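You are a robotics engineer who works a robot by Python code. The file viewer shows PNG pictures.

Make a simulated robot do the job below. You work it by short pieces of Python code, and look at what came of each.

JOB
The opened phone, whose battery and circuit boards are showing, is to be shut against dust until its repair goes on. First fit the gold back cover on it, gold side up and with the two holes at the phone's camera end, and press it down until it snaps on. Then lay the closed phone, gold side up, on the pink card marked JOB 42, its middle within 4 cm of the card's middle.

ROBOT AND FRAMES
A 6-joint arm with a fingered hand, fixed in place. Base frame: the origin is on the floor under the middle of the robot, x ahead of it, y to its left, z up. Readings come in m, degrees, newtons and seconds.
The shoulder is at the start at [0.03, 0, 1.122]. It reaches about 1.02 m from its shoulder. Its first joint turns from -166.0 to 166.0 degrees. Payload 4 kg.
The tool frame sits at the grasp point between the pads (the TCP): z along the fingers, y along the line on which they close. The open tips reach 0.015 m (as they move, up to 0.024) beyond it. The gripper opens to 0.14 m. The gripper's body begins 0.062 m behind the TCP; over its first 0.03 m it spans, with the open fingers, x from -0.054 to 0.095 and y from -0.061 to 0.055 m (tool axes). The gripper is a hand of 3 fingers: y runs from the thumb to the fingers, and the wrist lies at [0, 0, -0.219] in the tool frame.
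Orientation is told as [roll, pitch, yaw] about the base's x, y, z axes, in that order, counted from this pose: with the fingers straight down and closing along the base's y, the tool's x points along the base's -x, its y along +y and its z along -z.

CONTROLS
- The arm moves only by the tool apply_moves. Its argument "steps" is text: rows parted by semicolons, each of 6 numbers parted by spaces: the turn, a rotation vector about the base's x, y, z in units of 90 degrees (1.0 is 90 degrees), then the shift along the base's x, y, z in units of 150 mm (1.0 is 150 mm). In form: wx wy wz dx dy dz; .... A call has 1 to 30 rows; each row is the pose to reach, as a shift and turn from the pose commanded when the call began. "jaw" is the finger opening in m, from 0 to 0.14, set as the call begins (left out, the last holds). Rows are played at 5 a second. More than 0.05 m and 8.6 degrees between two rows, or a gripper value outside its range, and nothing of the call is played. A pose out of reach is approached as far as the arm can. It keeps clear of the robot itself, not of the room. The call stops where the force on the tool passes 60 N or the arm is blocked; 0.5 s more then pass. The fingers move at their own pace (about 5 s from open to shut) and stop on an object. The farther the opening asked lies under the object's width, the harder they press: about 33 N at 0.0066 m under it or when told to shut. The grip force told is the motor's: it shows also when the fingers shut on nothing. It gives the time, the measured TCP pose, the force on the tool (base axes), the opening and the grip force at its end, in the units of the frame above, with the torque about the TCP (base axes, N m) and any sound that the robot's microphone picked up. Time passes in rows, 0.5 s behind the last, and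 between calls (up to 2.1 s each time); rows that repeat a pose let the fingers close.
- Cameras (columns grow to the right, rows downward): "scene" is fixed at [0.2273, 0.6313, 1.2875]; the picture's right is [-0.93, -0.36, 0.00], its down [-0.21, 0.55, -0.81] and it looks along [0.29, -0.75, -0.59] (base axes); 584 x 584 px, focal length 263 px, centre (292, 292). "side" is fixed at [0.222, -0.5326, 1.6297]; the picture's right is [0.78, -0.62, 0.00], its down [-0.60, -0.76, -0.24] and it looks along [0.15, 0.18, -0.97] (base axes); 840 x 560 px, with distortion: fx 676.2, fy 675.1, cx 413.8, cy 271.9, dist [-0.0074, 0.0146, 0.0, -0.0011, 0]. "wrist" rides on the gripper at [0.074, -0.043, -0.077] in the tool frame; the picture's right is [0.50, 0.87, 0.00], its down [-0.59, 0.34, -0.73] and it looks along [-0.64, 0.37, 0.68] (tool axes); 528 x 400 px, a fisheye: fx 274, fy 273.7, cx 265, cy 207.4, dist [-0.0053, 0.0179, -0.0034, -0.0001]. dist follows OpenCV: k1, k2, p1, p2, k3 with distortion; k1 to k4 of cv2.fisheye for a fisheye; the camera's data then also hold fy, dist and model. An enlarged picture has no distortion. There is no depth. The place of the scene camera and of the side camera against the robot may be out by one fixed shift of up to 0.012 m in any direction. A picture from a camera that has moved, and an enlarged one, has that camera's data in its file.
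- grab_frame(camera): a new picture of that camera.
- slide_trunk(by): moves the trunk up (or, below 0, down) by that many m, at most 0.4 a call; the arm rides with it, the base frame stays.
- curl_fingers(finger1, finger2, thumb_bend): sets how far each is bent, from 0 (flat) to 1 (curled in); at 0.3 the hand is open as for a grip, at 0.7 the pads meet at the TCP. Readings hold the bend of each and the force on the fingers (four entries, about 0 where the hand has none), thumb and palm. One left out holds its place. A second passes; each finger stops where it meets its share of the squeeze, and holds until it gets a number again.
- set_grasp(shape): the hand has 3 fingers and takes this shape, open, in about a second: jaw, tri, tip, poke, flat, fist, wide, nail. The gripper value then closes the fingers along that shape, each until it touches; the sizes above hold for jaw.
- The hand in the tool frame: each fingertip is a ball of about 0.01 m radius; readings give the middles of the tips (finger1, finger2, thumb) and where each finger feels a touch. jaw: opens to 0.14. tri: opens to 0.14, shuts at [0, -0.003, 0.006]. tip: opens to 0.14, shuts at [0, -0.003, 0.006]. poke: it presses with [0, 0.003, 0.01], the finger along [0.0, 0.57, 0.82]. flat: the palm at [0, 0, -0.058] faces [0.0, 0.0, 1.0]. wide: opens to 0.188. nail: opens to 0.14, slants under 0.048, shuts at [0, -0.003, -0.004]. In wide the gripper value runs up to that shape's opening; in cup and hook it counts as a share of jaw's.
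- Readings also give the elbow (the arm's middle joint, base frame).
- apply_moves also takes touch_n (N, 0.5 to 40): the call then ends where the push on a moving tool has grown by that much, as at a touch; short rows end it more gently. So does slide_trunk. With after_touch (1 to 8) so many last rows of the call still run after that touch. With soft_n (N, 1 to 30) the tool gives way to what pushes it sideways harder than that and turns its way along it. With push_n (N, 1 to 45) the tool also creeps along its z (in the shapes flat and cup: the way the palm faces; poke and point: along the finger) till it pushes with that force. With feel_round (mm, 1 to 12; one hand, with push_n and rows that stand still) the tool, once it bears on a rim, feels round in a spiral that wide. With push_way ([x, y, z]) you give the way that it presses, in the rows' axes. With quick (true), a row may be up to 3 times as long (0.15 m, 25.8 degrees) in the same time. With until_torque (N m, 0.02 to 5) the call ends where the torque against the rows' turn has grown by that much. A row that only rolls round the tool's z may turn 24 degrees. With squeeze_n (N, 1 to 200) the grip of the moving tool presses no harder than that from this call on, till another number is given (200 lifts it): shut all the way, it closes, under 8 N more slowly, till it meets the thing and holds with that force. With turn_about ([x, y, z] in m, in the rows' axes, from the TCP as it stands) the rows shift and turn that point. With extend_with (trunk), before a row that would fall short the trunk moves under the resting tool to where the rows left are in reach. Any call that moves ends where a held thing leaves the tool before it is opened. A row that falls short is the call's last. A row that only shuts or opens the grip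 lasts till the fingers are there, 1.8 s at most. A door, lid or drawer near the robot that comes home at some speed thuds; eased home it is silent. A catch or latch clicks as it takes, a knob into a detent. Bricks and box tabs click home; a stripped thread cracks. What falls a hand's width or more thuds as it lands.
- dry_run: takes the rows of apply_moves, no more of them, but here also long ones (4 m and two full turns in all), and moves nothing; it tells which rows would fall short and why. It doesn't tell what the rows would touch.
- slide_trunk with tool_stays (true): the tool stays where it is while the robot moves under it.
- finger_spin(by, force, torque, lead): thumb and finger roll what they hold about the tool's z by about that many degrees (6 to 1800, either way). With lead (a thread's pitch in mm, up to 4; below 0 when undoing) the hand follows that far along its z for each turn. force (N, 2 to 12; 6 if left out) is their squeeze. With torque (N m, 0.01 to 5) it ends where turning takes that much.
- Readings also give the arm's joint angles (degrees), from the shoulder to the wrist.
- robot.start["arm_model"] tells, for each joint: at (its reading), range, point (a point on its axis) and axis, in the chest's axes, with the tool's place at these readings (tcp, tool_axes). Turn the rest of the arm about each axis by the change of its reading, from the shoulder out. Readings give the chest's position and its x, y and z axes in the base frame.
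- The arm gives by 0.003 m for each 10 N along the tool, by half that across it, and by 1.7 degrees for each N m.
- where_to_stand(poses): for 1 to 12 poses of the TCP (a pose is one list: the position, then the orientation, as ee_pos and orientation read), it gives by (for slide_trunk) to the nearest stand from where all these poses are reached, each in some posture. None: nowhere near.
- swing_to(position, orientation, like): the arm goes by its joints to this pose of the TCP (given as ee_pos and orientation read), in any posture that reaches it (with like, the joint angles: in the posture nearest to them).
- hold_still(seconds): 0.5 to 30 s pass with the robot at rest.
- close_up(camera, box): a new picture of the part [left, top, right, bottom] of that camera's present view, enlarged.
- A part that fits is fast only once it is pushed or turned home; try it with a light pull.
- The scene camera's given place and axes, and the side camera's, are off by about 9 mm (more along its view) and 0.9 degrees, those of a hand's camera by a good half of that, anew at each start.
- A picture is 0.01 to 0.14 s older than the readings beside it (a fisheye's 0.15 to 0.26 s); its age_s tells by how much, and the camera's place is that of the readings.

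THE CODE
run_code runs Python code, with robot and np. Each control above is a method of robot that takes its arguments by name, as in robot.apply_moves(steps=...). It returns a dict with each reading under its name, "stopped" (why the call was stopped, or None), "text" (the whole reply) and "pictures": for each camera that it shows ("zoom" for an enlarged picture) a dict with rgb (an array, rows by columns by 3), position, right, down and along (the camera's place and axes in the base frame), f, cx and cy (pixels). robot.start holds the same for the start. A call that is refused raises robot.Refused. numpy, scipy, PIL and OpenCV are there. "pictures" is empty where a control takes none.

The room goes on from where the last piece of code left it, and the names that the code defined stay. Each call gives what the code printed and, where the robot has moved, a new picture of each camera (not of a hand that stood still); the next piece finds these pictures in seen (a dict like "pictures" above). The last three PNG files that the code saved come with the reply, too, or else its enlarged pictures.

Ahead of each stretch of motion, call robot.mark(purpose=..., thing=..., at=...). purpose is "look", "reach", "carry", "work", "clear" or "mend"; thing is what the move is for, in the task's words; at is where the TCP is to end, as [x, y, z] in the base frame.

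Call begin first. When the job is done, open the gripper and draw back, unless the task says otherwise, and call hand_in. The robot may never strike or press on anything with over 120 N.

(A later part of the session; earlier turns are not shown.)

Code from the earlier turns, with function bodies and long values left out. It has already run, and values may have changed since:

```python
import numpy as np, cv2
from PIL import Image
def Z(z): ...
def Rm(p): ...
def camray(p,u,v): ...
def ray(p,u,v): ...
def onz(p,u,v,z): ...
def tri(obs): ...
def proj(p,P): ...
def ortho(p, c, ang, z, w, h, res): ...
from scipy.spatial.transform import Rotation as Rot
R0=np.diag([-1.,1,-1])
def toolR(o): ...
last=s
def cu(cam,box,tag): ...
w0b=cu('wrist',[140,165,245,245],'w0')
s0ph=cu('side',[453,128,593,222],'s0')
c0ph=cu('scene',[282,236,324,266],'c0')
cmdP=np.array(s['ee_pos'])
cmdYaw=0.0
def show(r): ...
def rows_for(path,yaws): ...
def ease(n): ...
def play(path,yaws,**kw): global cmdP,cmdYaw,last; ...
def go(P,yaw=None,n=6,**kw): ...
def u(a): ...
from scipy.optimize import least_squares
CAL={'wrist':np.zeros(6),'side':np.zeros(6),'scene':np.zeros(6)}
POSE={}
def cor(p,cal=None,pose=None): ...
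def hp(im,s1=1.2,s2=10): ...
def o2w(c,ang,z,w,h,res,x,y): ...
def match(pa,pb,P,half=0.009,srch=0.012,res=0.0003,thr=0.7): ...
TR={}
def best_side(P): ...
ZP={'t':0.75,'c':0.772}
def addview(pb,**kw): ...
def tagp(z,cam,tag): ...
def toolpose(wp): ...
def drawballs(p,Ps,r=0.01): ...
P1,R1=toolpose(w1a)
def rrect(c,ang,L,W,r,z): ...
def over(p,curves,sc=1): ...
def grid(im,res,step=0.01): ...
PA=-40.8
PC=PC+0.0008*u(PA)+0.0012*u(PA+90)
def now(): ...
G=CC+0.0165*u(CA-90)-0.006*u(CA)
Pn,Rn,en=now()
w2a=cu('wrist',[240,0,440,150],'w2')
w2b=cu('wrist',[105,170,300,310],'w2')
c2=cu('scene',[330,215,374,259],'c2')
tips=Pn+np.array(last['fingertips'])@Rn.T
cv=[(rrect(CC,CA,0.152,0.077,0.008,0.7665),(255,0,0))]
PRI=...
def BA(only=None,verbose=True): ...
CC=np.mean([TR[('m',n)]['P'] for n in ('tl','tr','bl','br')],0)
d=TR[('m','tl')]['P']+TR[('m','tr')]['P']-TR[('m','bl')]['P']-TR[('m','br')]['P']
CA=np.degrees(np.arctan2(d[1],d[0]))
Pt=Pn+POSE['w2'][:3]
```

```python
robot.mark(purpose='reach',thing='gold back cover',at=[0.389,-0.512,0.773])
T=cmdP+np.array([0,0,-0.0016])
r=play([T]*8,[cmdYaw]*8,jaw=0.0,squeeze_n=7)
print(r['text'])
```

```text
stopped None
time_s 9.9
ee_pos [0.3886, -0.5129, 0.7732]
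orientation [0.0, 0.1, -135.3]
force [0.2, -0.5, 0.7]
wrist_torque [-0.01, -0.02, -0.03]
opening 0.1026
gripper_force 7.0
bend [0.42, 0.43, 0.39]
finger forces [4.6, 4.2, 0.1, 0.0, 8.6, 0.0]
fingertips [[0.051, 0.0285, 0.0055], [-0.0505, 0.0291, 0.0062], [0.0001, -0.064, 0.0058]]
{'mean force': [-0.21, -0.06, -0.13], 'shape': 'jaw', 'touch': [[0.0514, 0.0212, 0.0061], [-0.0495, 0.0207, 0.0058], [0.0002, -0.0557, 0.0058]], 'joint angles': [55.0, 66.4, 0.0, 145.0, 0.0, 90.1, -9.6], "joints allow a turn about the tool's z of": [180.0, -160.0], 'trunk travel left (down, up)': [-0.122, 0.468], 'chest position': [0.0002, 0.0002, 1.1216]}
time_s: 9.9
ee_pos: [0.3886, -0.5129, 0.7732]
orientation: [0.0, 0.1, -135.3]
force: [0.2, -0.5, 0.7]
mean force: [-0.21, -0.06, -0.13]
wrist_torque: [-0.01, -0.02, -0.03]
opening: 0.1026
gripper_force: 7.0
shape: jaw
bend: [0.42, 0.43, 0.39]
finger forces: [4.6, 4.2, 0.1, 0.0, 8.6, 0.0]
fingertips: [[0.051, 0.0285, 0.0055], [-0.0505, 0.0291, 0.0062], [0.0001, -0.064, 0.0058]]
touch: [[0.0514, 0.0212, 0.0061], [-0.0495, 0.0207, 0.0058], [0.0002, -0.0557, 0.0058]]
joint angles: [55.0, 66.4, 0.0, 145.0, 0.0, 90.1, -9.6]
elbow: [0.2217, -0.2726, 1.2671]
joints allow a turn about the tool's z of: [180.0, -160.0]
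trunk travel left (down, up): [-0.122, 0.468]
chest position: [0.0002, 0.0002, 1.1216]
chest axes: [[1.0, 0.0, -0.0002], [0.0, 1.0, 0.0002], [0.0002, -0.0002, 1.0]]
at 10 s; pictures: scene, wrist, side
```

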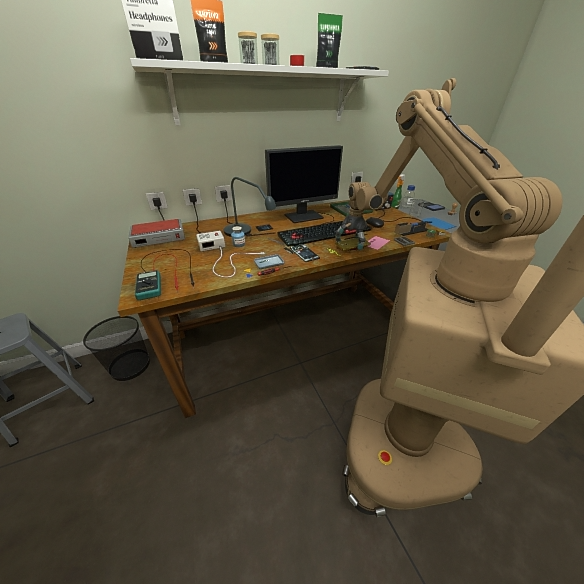

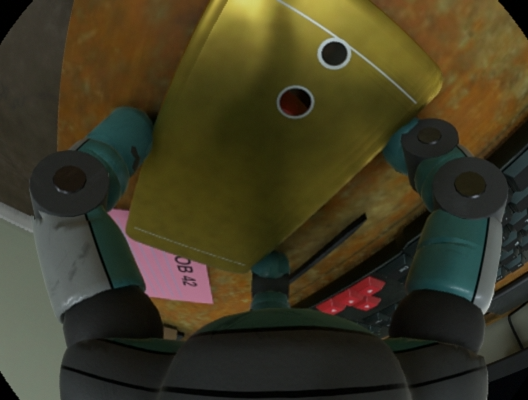

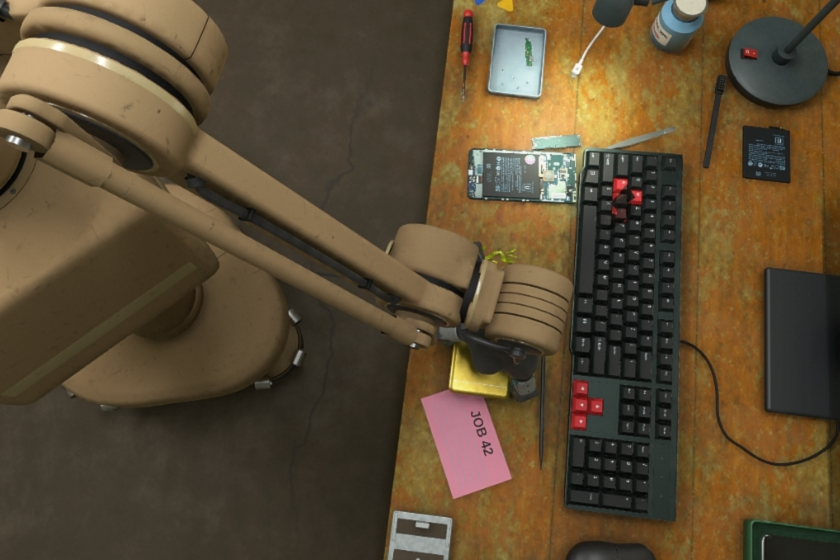

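```python
from scipy.ndimage import map_coordinates
MOD={'small':(0.0561,0.0002,0.0043),'big':(0.0359,0.0005,0.0054)}
def model_pts():
    P=[];N=[];T=[]
    for i,(x,y,r_) in enumerate(MOD.values()):
        for a in np.linspace(0,2*np.pi,24,endpoint=False):
            n=np.array([np.cos(a),np.sin(a),0])
            if i==0 and n[0]>0.8: continue
            P.append(np.array([x,y,0])+r_*n);N.append(n);T.append(i)
    for sx in (1,-1):
        for y in np.linspace(-0.032,0.032,33):
            if sx==1 and abs(y)<0.005: continue
            P.append([sx*0.0606,y,0]);N.append([1,0,0]);T.append(2 if sx==1 else 3)
    return np.array(P),np.array(N,float),np.array(T)
def fitcover(pics,C,R,ends=[],iters=(0.003,0.0015,0.001),verbose=True,flat=False):
    # pics: corrected pictures; C,R: cover top centre and axes (z up)
    MPt,MN,MT=model_pts()
    for sr in iters:
        obs=[]
        for q in pics:
            B=cv2.GaussianBlur(q['rgb'][:,:,2].astype(np.float32),(0,0),0.8);H,W=B.shape
            t=np.linspace(-sr,sr,81)
            for p,n,ty in zip(MPt,MN,MT):
                X=C+(p+t[:,None]*n)@R.T
                if (X[40]-q['position'])@q['along']<0.01: continue
                uv=proj(q,X)
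                if uv.min()<2 or uv[:,0].max()>W-3 or uv[:,1].max()>H-3: continue
                v=map_coordinates(B,uv[:,::-1].T,order=1);i=v.argmax()
                if i<5 or i>75: continue
                base=max(v[:i].min(),v[i:].min())
                if v[i]-base<18: continue
                w=np.clip(v-(base+v[i])/2,0,None);obs.append((*ray(q,*(w@uv/w.sum())),p,n,ty))
        for q,x,y,p in ends:
            for _ in range(6): obs.append((*ray(q,x,y),np.array(p),np.array([0,1.,0]),4))
        O,Dd,Pp,Nn,Ty=[np.array([o[i] for o in obs]) for i in range(5)]
        def f(x):
            R2=R@Rot.from_rotvec(x[3:6]).as_matrix();o=(O-C-x[:3])@R2;d=Dd@R2;X=o-d*(o[:,2]/d[:,2])[:,None]
            e=((X-Pp)*Nn).sum(1)-x[6]*(Ty==0)-x[7]*(Ty==1)
            return np.r_[e/0.0001,x[2]/0.003,x[3:5]/(1e-5 if flat else 0.02),x[6:]/0.0002]
        so=least_squares(f,np.zeros(8),loss='soft_l1',x_scale=0.001);C=C+so.x[:3];R=R@Rot.from_rotvec(so.x[3:6]).as_matrix()
    if verbose: print('n',np.bincount(Ty),'med',np.median(abs(so.fun))*0.1,'dr',so.x[6:]*1000,'C',C,'rpy',Rot.from_matrix(R).as_euler('xyz',degrees=True))
    return C,R
F=np.diag([1.,-1,-1])
def intool(p):
    # picture in the hand frame: x = tool x, y = -tool y, z up
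    q=cor(p,pose={});P,R=toolpose(p);R=R@F;q['position']=R.T@(q['position']-P)
    for k in ('right','down','along'): q[k]=R.T@q[k]
    return q
_=fitcover([intool(w2a),intool(w2b)],np.array([0.0066,0.0164,-0.0062]),np.eye(3))
w3a=cu('wrist',[240,0,440,150],'w3');w3b=cu('wrist',[120,200,270,290],'w3')
Ch,Rh=fitcover([intool(w3a),intool(w3b)],np.array([0.0066,0.017,-0.0046]),np.eye(3))
sk=cu('side',[540,150,620,230],'s3');ck=cu('scene',[288,230,314,256],'c3')
Image.fromarray(sk['rgb']).save('a.png');Image.fromarray(ck['rgb']).save('b.png');Image.fromarray(cv2.resize(w0b['rgb'][180:440,:260],None,fx=3,fy=3,interpolation=cv2.INTER_CUBIC)).save('c.png')
```

```text
n [19 24 28 33] med 0.009624998983340238 dr [0.2011 0.1488] C [ 0.0065  0.0164 -0.0064] rpy [-0.1597  0.1426  0.0371]
n [19 24 28 33] med 0.00822879223009998 dr [0.2    0.1535] C [ 0.0065  0.0166 -0.0035] rpy [ 0.1491 -0.0811 -0.4742]
at 10 s; pictures: a.png, b.png, c.png
```

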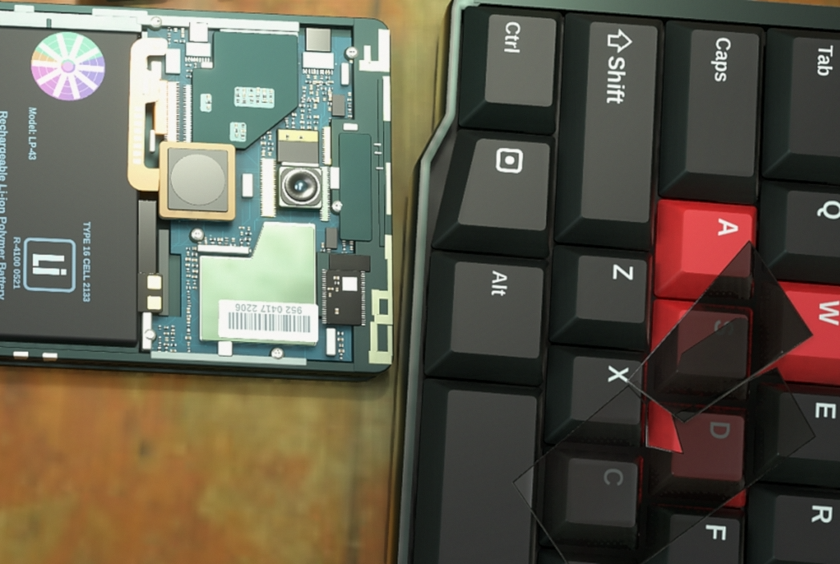

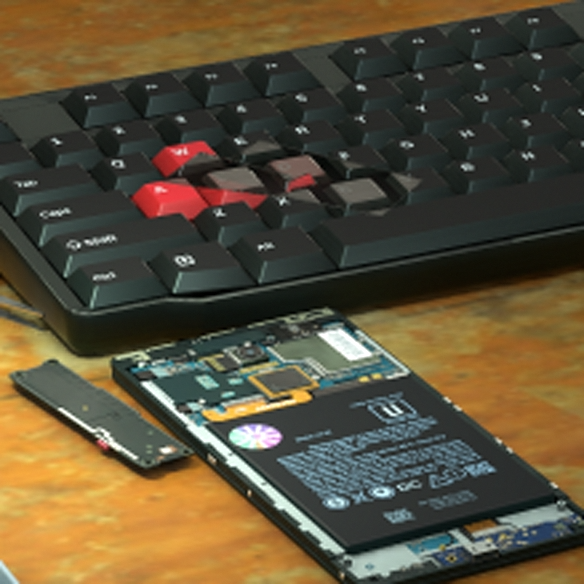

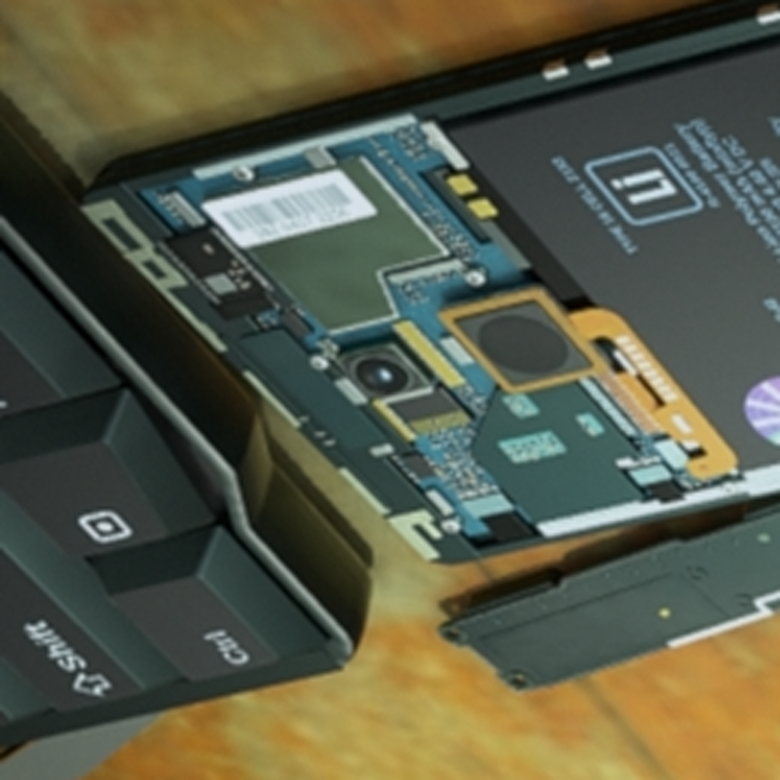

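```python
MOD={'small':(0.0561,0.0002,0.0045),'big':(0.0359,0.0005,0.00555)}
def phonefit(pic,C,A,save=None):
    z=ZP['t']+0.005;res=0.0001
    im=ortho(cor(pic),C,A,z,0.17,0.09,res);Rd=im[:,:,0].astype(float)-im[:,:,2];H,W=Rd.shape
    def edge(prof):
        g=np.gradient(cv2.GaussianBlur(prof[None],(0,0),1.5)[0]);return int(np.argmin(g))
    out={}
    xs=np.arange(-0.06,0.061,0.01)
    out['left']=[(x,(H/2-(40+edge(Rd[40:130,int(W/2+x/res)-10:int(W/2+x/res)+10].mean(1))))*res) for x in xs]
    out['right']=[(x,(H/2-(H-41-edge(Rd[H-130:H-40,int(W/2+x/res)-10:int(W/2+x/res)+10].mean(1)[::-1])))*res) for x in xs]
    ys=np.arange(-0.025,0.026,0.01)
    out['bot']=[(y,(60+edge(Rd[int(H/2-y/res)-10:int(H/2-y/res)+10,60:150].mean(0))-W/2)*res) for y in ys]
    out['top']=[(y,(W-86-edge(Rd[int(H/2-y/res)-10:int(H/2-y/res)+10,W-140:W-85].mean(0)[::-1])-W/2)*res) for y in ys]
    for k,v in out.items(): print(k,(np.array(v)[:,1]*1000).round(1))
    return im
im=phonefit(s0ph,PC,PA);Image.fromarray(grid(im,0.0001)).save('a.png')
_=phonefit(w0b,PC,PA);_=phonefit(c0ph,PC,PA)
def inph(P): return np.array([(P-PC)@u(PA),(P-PC)@u(PA+90),P[2]-ZP['t']])*1000
P,e=tri([(cor(sk),424,163),(cor(w0b),77.3,339.7)]);print('notch',inph(P),e)
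for xy in ((413,365),(402,560)): print(inph(onz(cor(sk),*xy,P[2])))
for xy in ((414,175),(398,365),(385,540)): print('base',inph(onz(cor(sk),*xy,ZP['t']+0.001)))
P,e=tri([(cor(sk),510,160),(cor(w0b),105/3,180+525/3)]);print('key',inph(P),e)
for p in (s0ph,w0b,c0ph): print(inph(cor(p)['position']))
```

```text
left [37.9 38.1 38.1 38.1 38.  38.  38.  38.  38.1 38.  37.9 37.9 37.9]
right [-38.1 -38.2 -38.2 -38.2 -38.3 -38.3 -38.3 -38.3 -38.4 -38.4 -38.5 -38.4
 -38.4]
bot [-75.2 -75.2 -75.1 -75.1 -75.  -75. ]
top [74.8 73.5 74.7 74.8 74.7 74.8]
left [37.7 38.2 38.3 38.2 38.2 38.2 38.1 38.3 38.1 38.3 38.2 37.8 38. ]
right [-39.8 -36.1 -39.9 -39.9 -36.1 -39.8 -39.9 -39.9 -39.8 -40.  -40.  -39.9
 -34.5]
bot [-77.  -77.  -76.9 -76.9 -76.9 -76.8]
top [73.9 73.  74.9 74.2 74.3 74.5]
left [39.3 38.8 39.  38.7 38.7 38.5 38.5 38.9 38.8 34.  38.6 38.5 38.4]
right [-35.1 -36.  -35.8 -35.9 -36.1 -35.9 -36.1 -36.  -36.1 -36.  -36.1 -36.1
 -36.2]
bot [-73.5 -74.3 -75.4 -70.4 -76.2 -76.4]
top [71.1 72.1 73.1 72.1 73.4 72.1]
notch [78.2865  3.9979 15.0043] [np.float64(0.8), np.float64(0.8)]
[ 75.8803 -38.4311  15.0043]
[ 73.1845 -77.8094  15.0043]
base [80.1991  6.5861  1.    ]
base [ 76.462  -33.2817   1.    ]
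base [ 73.4236 -69.2614   1.    ]
key [94.0193  2.9461 19.5697] [np.float64(0.2), np.float64(0.2)]
[-139.6849 -363.2128  875.221 ]
[-232.9371 -267.504   310.0327]
[-900.7832  536.137   550.4551]
at 10 s; pictures: a.png
```

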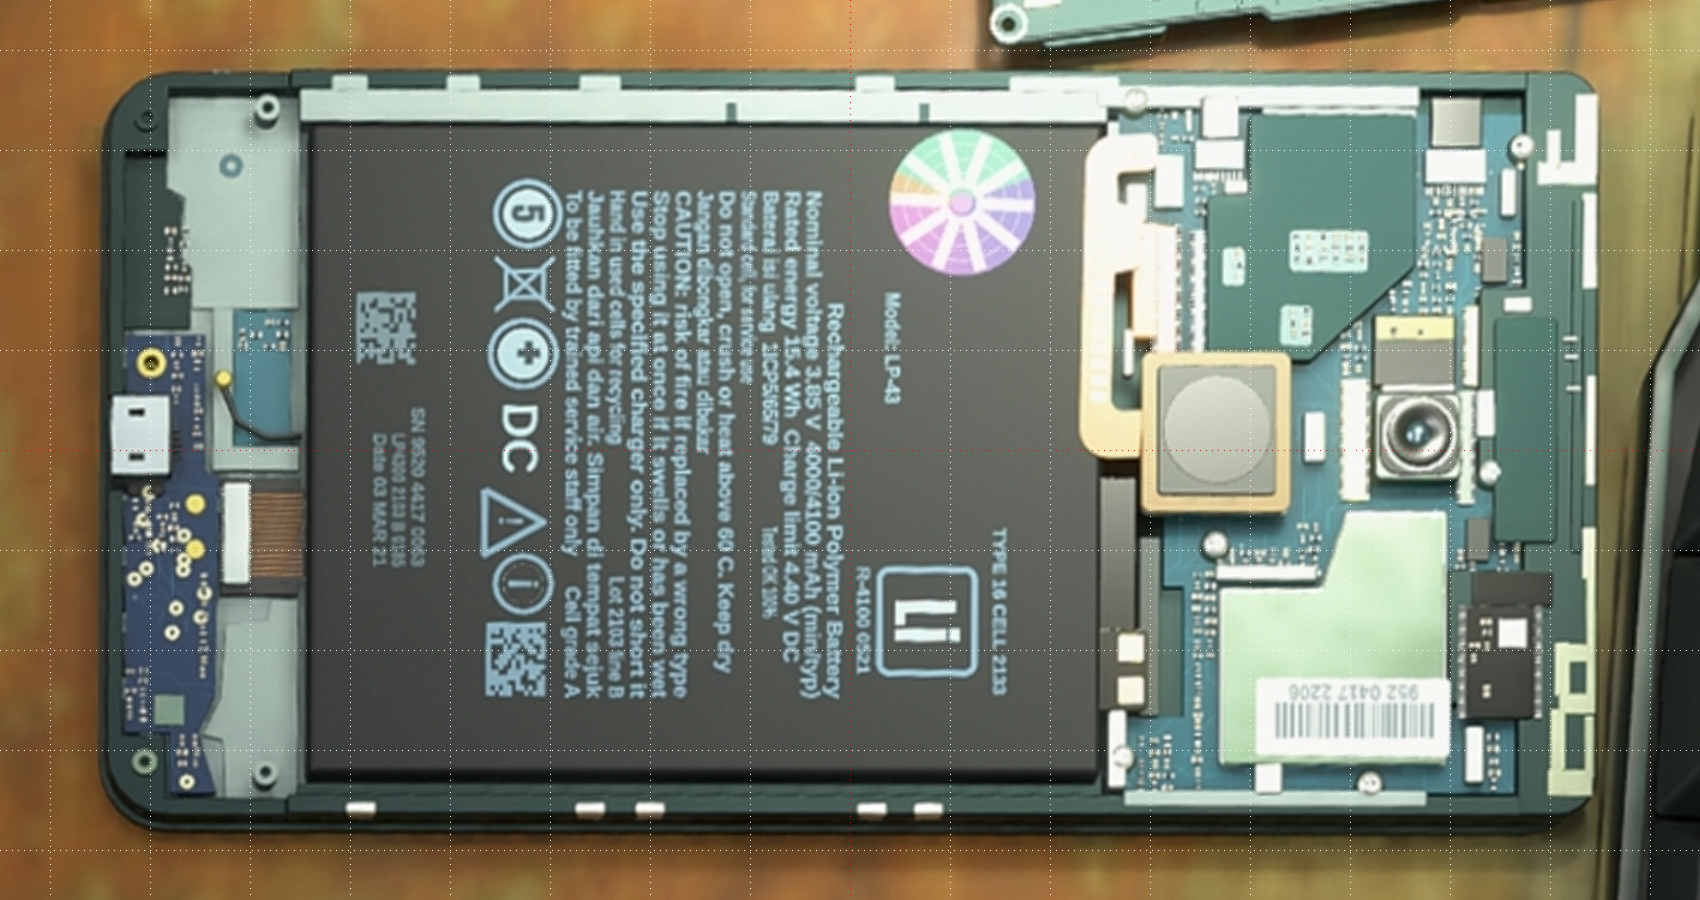

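```python
PC=PC+0.00095*u(PA+90);PA=-40.9;PC[2]=ZP['t']+0.005
PHUV=proj(cor(s0ph),np.array([PC,PC+0.05*u(PA)]))
def phone():
    a,b=[onz(cor(s0ph),*uv,ZP['t']+0.005) for uv in PHUV];return a,np.degrees(np.arctan2(*(b-a)[1::-1]))
def ss(t,a,b): t=np.clip((t-a)/(b-a),0,1);return t*t*(3-2*t)
def arc(T,yaw,ztop,n,a=0.12,b=0.9,up=0.38,dn=0.62,**kw):
    t=np.arange(1,n+1)/n;h=ss(t,a,b)
    P=cmdP+(np.array(T)-cmdP)*h[:,None];P[:,2]=cmdP[2]+(ztop-cmdP[2])*ss(t,0,up)+(T[2]-ztop)*ss(t,dn,1)
    return play(list(P),list(cmdYaw+(yaw-cmdYaw)*h),**kw)
yh=Rot.from_matrix(Rh).as_euler('xyz',degrees=True)[2];ha=PA-yh
T=PC-Ch[0]*u(ha)-Ch[1]*u(ha+90)-0.0005*u(PA);T[2]=0.787
print(T,ha-180)
robot.mark(purpose='carry',thing='gold back cover',at=[float(T[0]),float(T[1]),0.764])
r=arc(T,ha-180,0.825,24)
```

```text
[ 0.5519 -0.3619  0.787 ] -220.4257852992266
stopped stopped in row 6: the held thing left the tool; the commanded pose is now the measured one
time_s 11.3
ee_pos [0.3964, -0.5051, 0.8048]
orientation [-0.3, 0.0, -139.0]
force [0.2, -0.4, 0.6]
wrist_torque [0.01, -0.02, 0.0]
opening 0.0802
gripper_force 0.0
bend [0.49, 0.49, 0.45]
finger forces [0.0, 0.1, 0.0, 0.0, 0.0, 0.0]
fingertips [[0.0415, 0.0237, 0.0053], [-0.0411, 0.0233, 0.0044], [-0.0001, -0.0531, 0.0043]]
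{'shape': 'jaw', 'joint angles': [54.0, 62.2, 0.0, 143.1, 0.0, 90.2, -4.9], "joints allow a turn about the tool's z of": [170.0, -160.0], 'trunk travel left (down, up)': [-0.122, 0.468], 'chest position': [0.0002, 0.0005, 1.1216], 'stopped in row 6': 'the held thing left the tool; the commanded pose is now the measured one'}
at 11 s; pictures: scene, wrist, side
```

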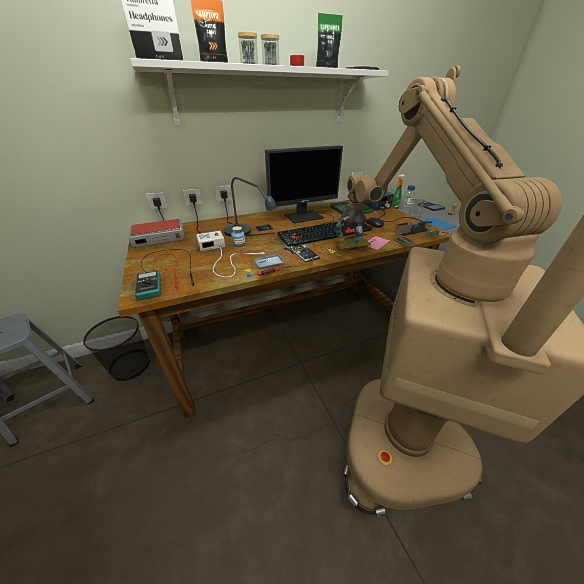

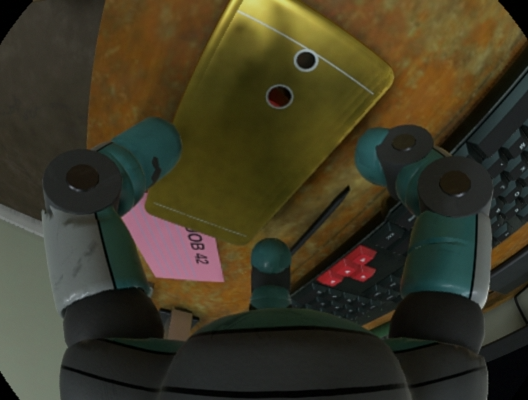

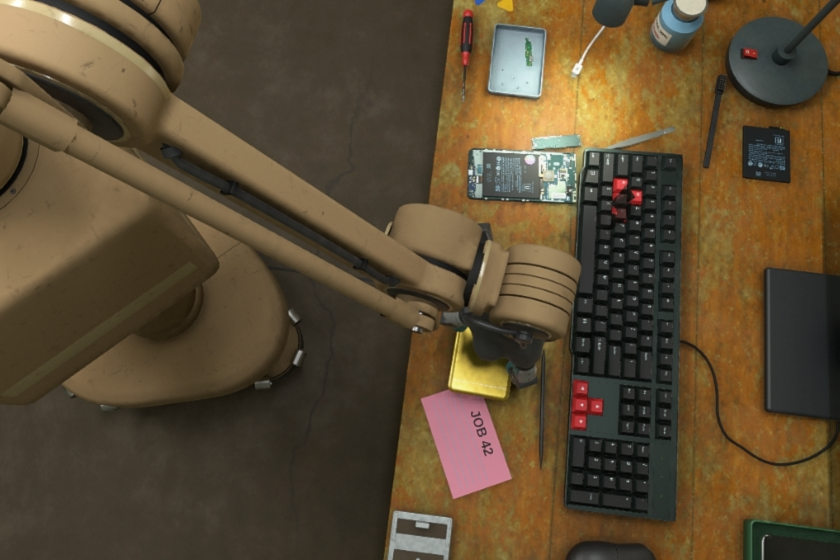

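```python
cmdYaw=r['orientation'][2]
Pn,Rn,en=now();print(Pn,en)
w4a=cu('wrist',[205,0,405,140],'w4');w4b=cu('wrist',[130,170,290,290],'w4');w4c=cu('wrist',[85,0,215,125],'w4')
c4=cu('scene',[330,215,374,259],'c4');s4=cu('side',[420,300,560,410],'s4')
for n,p in zip('abc',(w4a,w4b,c4)): Image.fromarray(p['rgb']).save(n+'.png')
Image.fromarray(np.hstack([w4a['rgb'],w4b['rgb']])).save('a.png');Image.fromarray(s4['rgb']).save('b.png')
```

```text
[ 0.3951 -0.5037  0.8026] [  -0.2317    0.1742 -139.0314]
at 15 s; pictures: c.png, a.png, b.png
```

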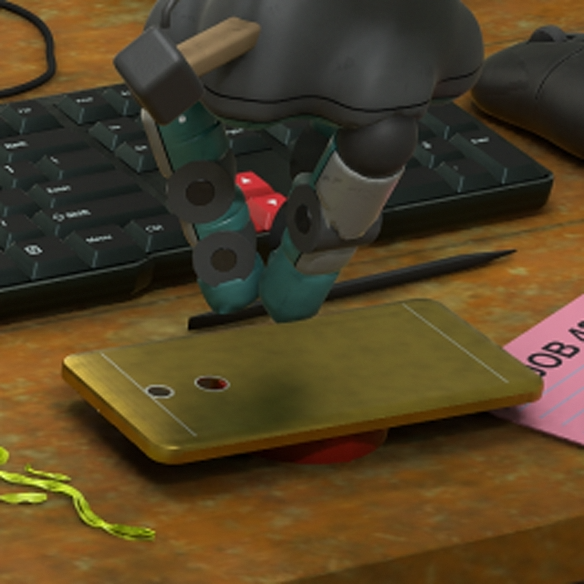

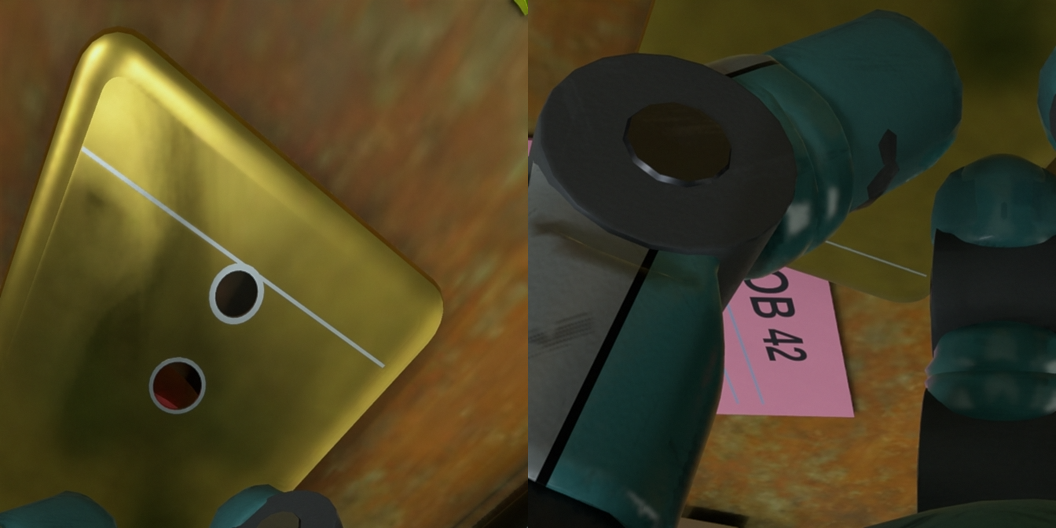

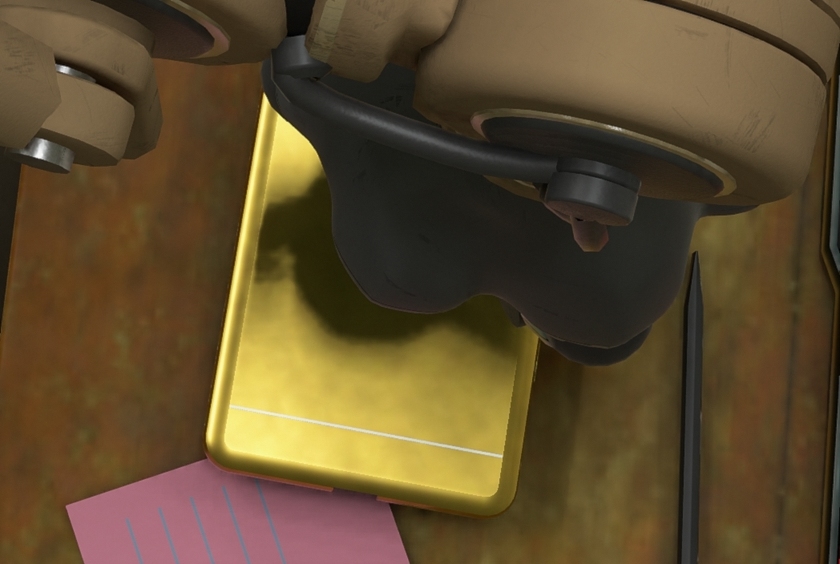

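```python
for p in (w4a,w4b,w4c): addview(p,srch=0.004,thr=0.7)
TR[('m','C')]['obs'].append((w4b,854-528,417))
PRI['w4']=(np.array(r['ee_pos'])-Pn)/3
BA()
CC=np.mean([TR[('m',n)]['P'] for n in ('tl','tr','bl','br')],0);print('old',CC)
zc=ZP['c']
q=[onz(cor(w4a),84,149,zc),onz(cor(w4a),384,366,zc),onz(cor(s4),230,407,zc),onz(cor(s4),503,456,zc)]
C2=np.mean(q,0);d=q[0]+q[1]-q[2]-q[3];A2=np.degrees(np.arctan2(d[1],d[0]));print(C2,A2,np.linalg.norm(d)/2)
C2,R2=fitcover([cor(w4a),cor(s4)],C2,Rot.from_euler('z',A2,degrees=True).as_matrix(),iters=(0.0015,0.001))
print('shift along',(C2-CC)@u(44.7),(C2-CC)@u(134.7))
```

```text
w4 3 (array([-1.0126,  0.54  ,  0.    ]), array([0.0989, 0.0634, 0.    ]))
w4 15 (array([-0.9285,  0.8273,  0.    ]), array([0.4513, 0.0977, 0.    ]))
w4 3 (array([-1.1715,  0.4736,  0.    ]), array([0.0605, 0.0389, 0.    ]))
wrist [-2.9376  0.844   1.8857] [0.1538 0.3402 0.5631] sd [0.6387 2.0379 1.8566]
side [5.0884 4.4848 5.7232] [-0.5154 -0.3979  0.2215] sd [2.5684 1.867  3.4107]
scene [-10.4122  -7.0684  -9.6295] [0.1001 0.2401 0.3563] sd [4.2726 2.9457 4.3682]
{'t': np.float64(0.749109989156873), 'c': np.float64(0.7689180080598274), 'k': np.float64(0.7511691916656704)} [0.0029 0.0029 0.0029]
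{'w0': array([ 0.1,  0. , -0.4, -0.7,  0.5, -0.6]), 'w1': array([-0.5, -0.2, -0.3, -0.2,  0.7,  1.2]), 'w2': array([ 1. , -1.3,  1.3, -0.3,  0.5, -0.5]), 'w4': array([ 0.8, -0.5,  0.3, -0.3, -0.2,  0.1])}
[('s0', 58, 0.04), ('c0', 114, 0.09), ('w0', 31, 0.07), ('w0', 53, 0.06), ('s0', 39, 0.06), ('w0', 30, 0.05), ('w1', 32, 0.08), ('w4', 3, 0.08), ('w4', 3, 0.06), ('w1', 15, 0.08), ('s0', 62, 0.04), ('w1', 56, 0.04), ('w4', 16, 0.04), ('s0', 6, 0.2), ('c0', 6, 0.52), ('w2', 3, 0.13), ('w2', 3, 0.07), ('s0', 3, 0.26), ('c0', 2, 0.56), ('c1', 3, 0.57)]
old [ 0.3821 -0.4954  0.7689]
[ 0.3829 -0.4979  0.7689] 41.37503149693023 0.12143374387544921
n [19 24 28 33] med 0.014109245073709586 dr [-0.011   0.0141] C [ 0.3829 -0.4977  0.7687] rpy [ 0.0595 -0.5588 41.3693]
shift along -0.0010125340440334143 -0.002151141377404556
at 15 s; pictures: none, as the robot has not moved
```

```python
import os;print(sorted(os.listdir('.')))
def tooldraw(p,tips,C,R,rad=(0.01,)):
    q=intool(p);im=np.ascontiguousarray(p['rgb']).copy()
    im=(255*(im/255.)**0.7).astype(np.uint8)
    for P in np.array(tips)@F:
        d=P-q['position'];d/=np.linalg.norm(d);a=np.cross(d,[0,0.1,1]);a/=np.linalg.norm(a);b=np.cross(d,a)
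        for r_ in rad:
            t=np.linspace(0,2*np.pi,60);uv=proj(q,P+r_*(np.outer(np.cos(t),a)+np.outer(np.sin(t),b)))
            cv2.polylines(im,[(uv*16).astype(np.int32)],True,(255,0,0),1,cv2.LINE_AA,4)
    return im
Image.fromarray(np.hstack([tooldraw(w3a,w3a['tips'],Ch,Rh),tooldraw(w3b,w3b['tips'],Ch,Rh)])).save('a.png')
w4d=cu('wrist',[190,110,340,240],'w4')
Image.fromarray(cv2.resize((255*(w4d['rgb']/255.)**0.6).astype(np.uint8),None,fx=1.6,fy=1.6)).save('b.png')
```

```text
['.link', '.mark', '.new', '.shown', 'a.png', 'b.png', 'c.png', 'map.png', 'now.json', 'pics', 'printed.txt']
at 15 s; pictures: a.png, b.png
```

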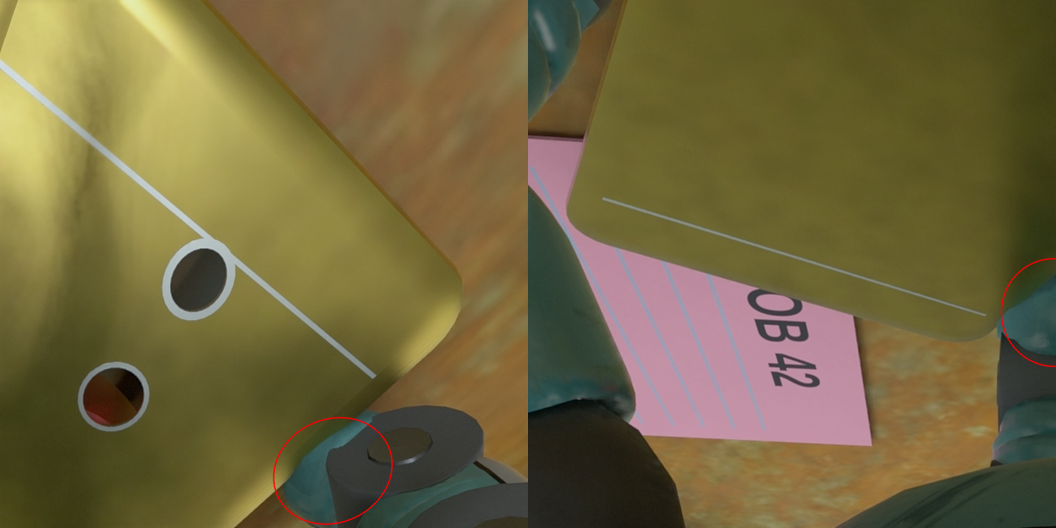

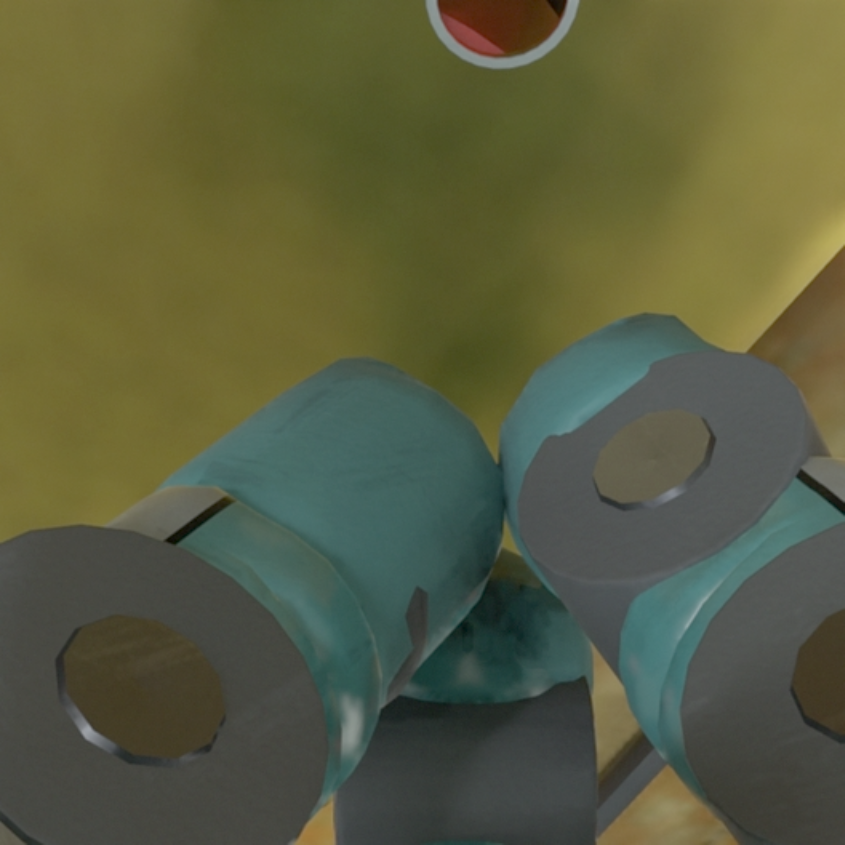

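```python
for p in (w3a,w3b,w2a,w2b): addview(p,srch=0.004,thr=0.7,half=0.006)
TR[('m','C')]['obs'].append((w3b,872-528,446))
P3,R3=toolpose(w3a);PRI['w3']=(np.array([0.3886,-0.5129,0.7732])+np.array([0.3896,-0.5121,0.7728])-2*P3)/3
BA()
print('tcp w2',toolpose(w2a)[0]+POSE['w2'][:3],'tcp w3',P3+POSE['w3'][:3])
CC=np.mean([TR[('m',n)]['P'] for n in ('tl','tr','bl','br')],0)
Rz=lambda a:Rot.from_euler('z',a,degrees=True).as_matrix()
_=fitcover([cor(w2a),cor(w2b)],CC,Rz(44.7));_=fitcover([cor(w3a),cor(w3b)],CC,Rz(44.3))
C2,R2=fitcover([cor(w4a),cor(s4)],C2,R2,iters=(0.0015,0.001));A2=Rot.from_matrix(R2).as_euler('xyz',degrees=True)[2]
c4b=cu('scene',[332,236,354,254],'c4')
im=over(c4b,[(rrect(C2,A2,0.152,0.077,0.008,C2[2]-0.0073),(0,255,255))],2)
Image.fromarray((255*(im/255.)**0.7).astype(np.uint8)).save('a.png')
```

```text
w3 0 
w3 4 (array([-2.1984, -3.5456,  0.    ]), array([0.1175, 0.1503, 0.    ]))
w2 1 (array([-0.0461,  0.4363,  0.    ]), array([0., 0., 0.]))
w2 20 (array([0.3406, 0.4587, 0.    ]), array([0.0864, 0.0784, 0.    ]))
wrist [-3.071   0.9294  1.84  ] [0.1495 0.3358 0.5512] sd [0.6214 2.0356 1.8557]
side [5.2049 4.5042 6.2269] [-0.5135 -0.3913  0.2193] sd [2.5496 1.8601 3.3718]
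scene [-10.0504  -7.6066  -8.6533] [0.102  0.2391 0.3571] sd [4.2505 2.8973 4.2418]
{'t': np.float64(0.7494914942940292), 'c': np.float64(0.7693485165903925), 'k': np.float64(0.7516633735591809)} [0.0028 0.0029 0.0029]
{'w0': array([ 0.1,  0. , -0.4, -0.8,  0.5, -0.5]), 'w1': array([-0.5, -0.3, -0.2, -0.2,  0.9,  1.3]), 'w2': array([ 1. , -1.4,  1.5, -1.1,  0.5, -0.7]), 'w3': array([ 0.8,  0.2, -1.2,  0.8, -0.5, -0.1]), 'w4': array([ 0.8, -0.5,  0.4, -0.4, -0.1,  0.3])}
[('s0', 58, 0.04), ('c0', 114, 0.08), ('w0', 31, 0.07), ('w0', 53, 0.07), ('s0', 39, 0.06), ('w0', 30, 0.05), ('w1', 32, 0.08), ('w4', 3, 0.08), ('w4', 3, 0.06), ('w2', 4, 0.14), ('w1', 15, 0.08), ('s0', 62, 0.04), ('w1', 56, 0.03), ('w4', 16, 0.03), ('w3', 5, 0.08), ('w2', 23, 0.04), ('s0', 6, 0.21), ('c0', 6, 0.52), ('s0', 3, 0.26), ('c0', 2, 0.6), ('c1', 3, 0.64)]
tcp w2 [ 0.3889 -0.5119  0.775 ] tcp w3 [ 0.3888 -0.5123  0.7729]
n [19 24 28 33] med 0.009291841347531875 dr [0.005  0.0008] C [ 0.3817 -0.4956  0.769 ] rpy [-0.0434  0.0908 44.6243]
n [19 24 28 33] med 0.008210714254893763 dr [0.0036 0.0053] C [ 0.3817 -0.4958  0.7696] rpy [ 0.3328 -0.1941 44.1031]
n [19 24 28 33] med 0.012910663691025698 dr [-0.0202 -0.0067] C [ 0.3827 -0.4976  0.7694] rpy [ 0.057  -0.4583 41.3663]
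at 15 s; pictures: a.png
```

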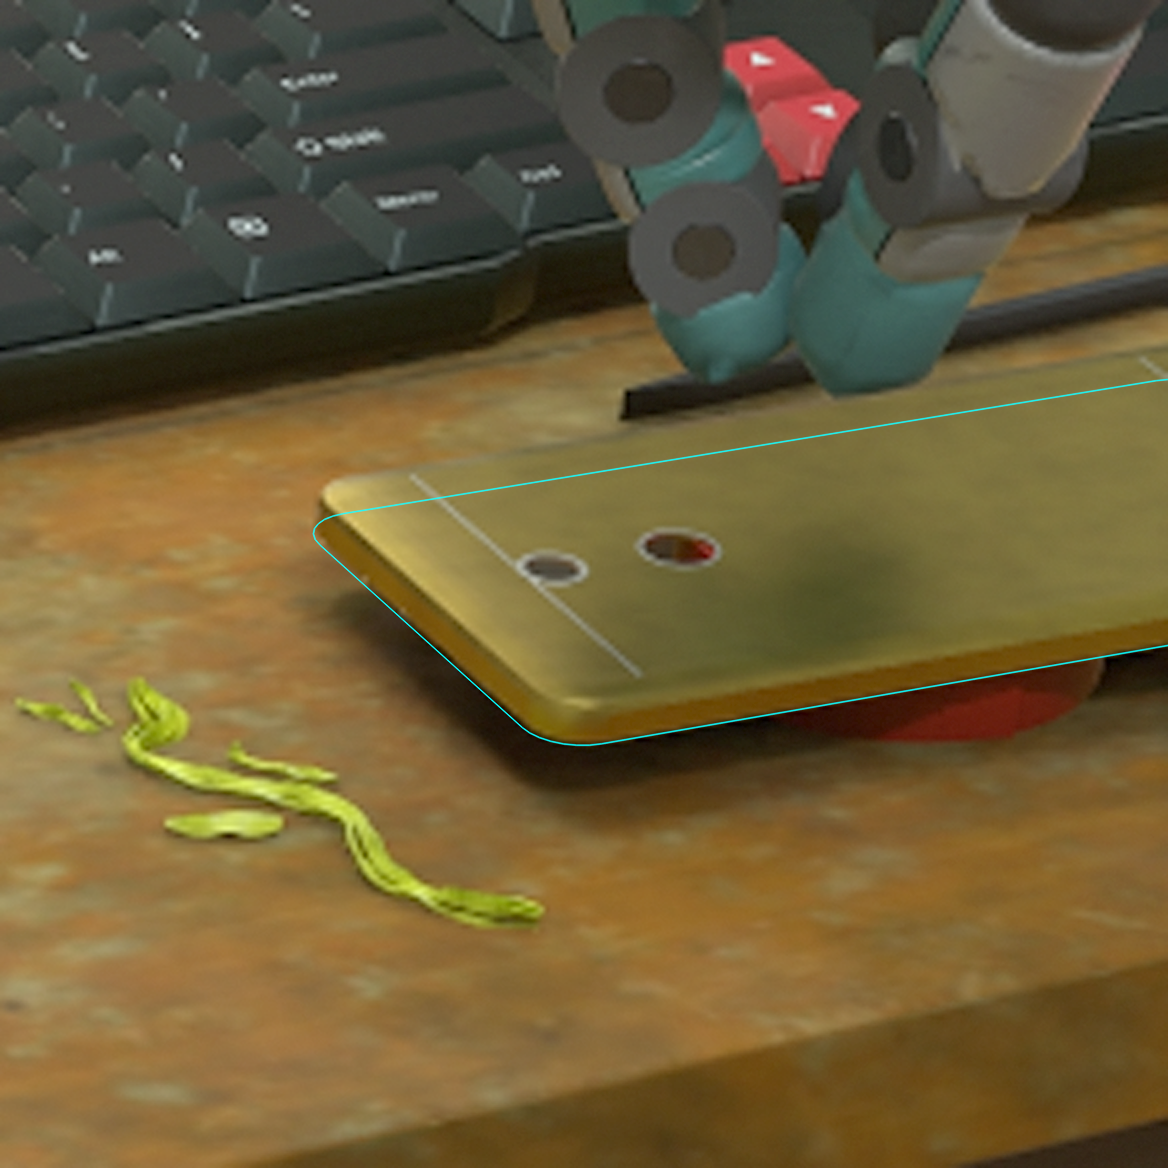

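```python
P4,R4=toolpose(w4a);P4=P4+POSE['w4'][:3];print(P4)
Wp=P4+R4@np.array([0,0,-0.219]);ax=u(90-54.0)
cw=cu('scene',[340,165,390,215],'c4')
im=over(cw,[(np.array([Wp-0.08*ax,Wp+0.08*ax]),(255,0,0)),(np.array([Wp,P4]),(0,255,255))],2)
Image.fromarray(im).save('a.png')
shut=[[0.009,0.005,0.006],[-0.009,0.005,0.006],[0,-0.01,0.006]]
Image.fromarray(cv2.resize(tooldraw(w4d,shut,None,None),None,fx=1.8,fy=1.8,interpolation=cv2.INTER_CUBIC)).save('b.png')
Image.fromarray(cv2.resize(drawballs(c4b,P4+np.array(shut)@R4.T)[:300,200:],None,fx=2.5,fy=2.5,interpolation=cv2.INTER_CUBIC)).save('c.png')
```

```text
[ 0.3959 -0.5042  0.803 ]
at 15 s; pictures: a.png, b.png, c.png
```

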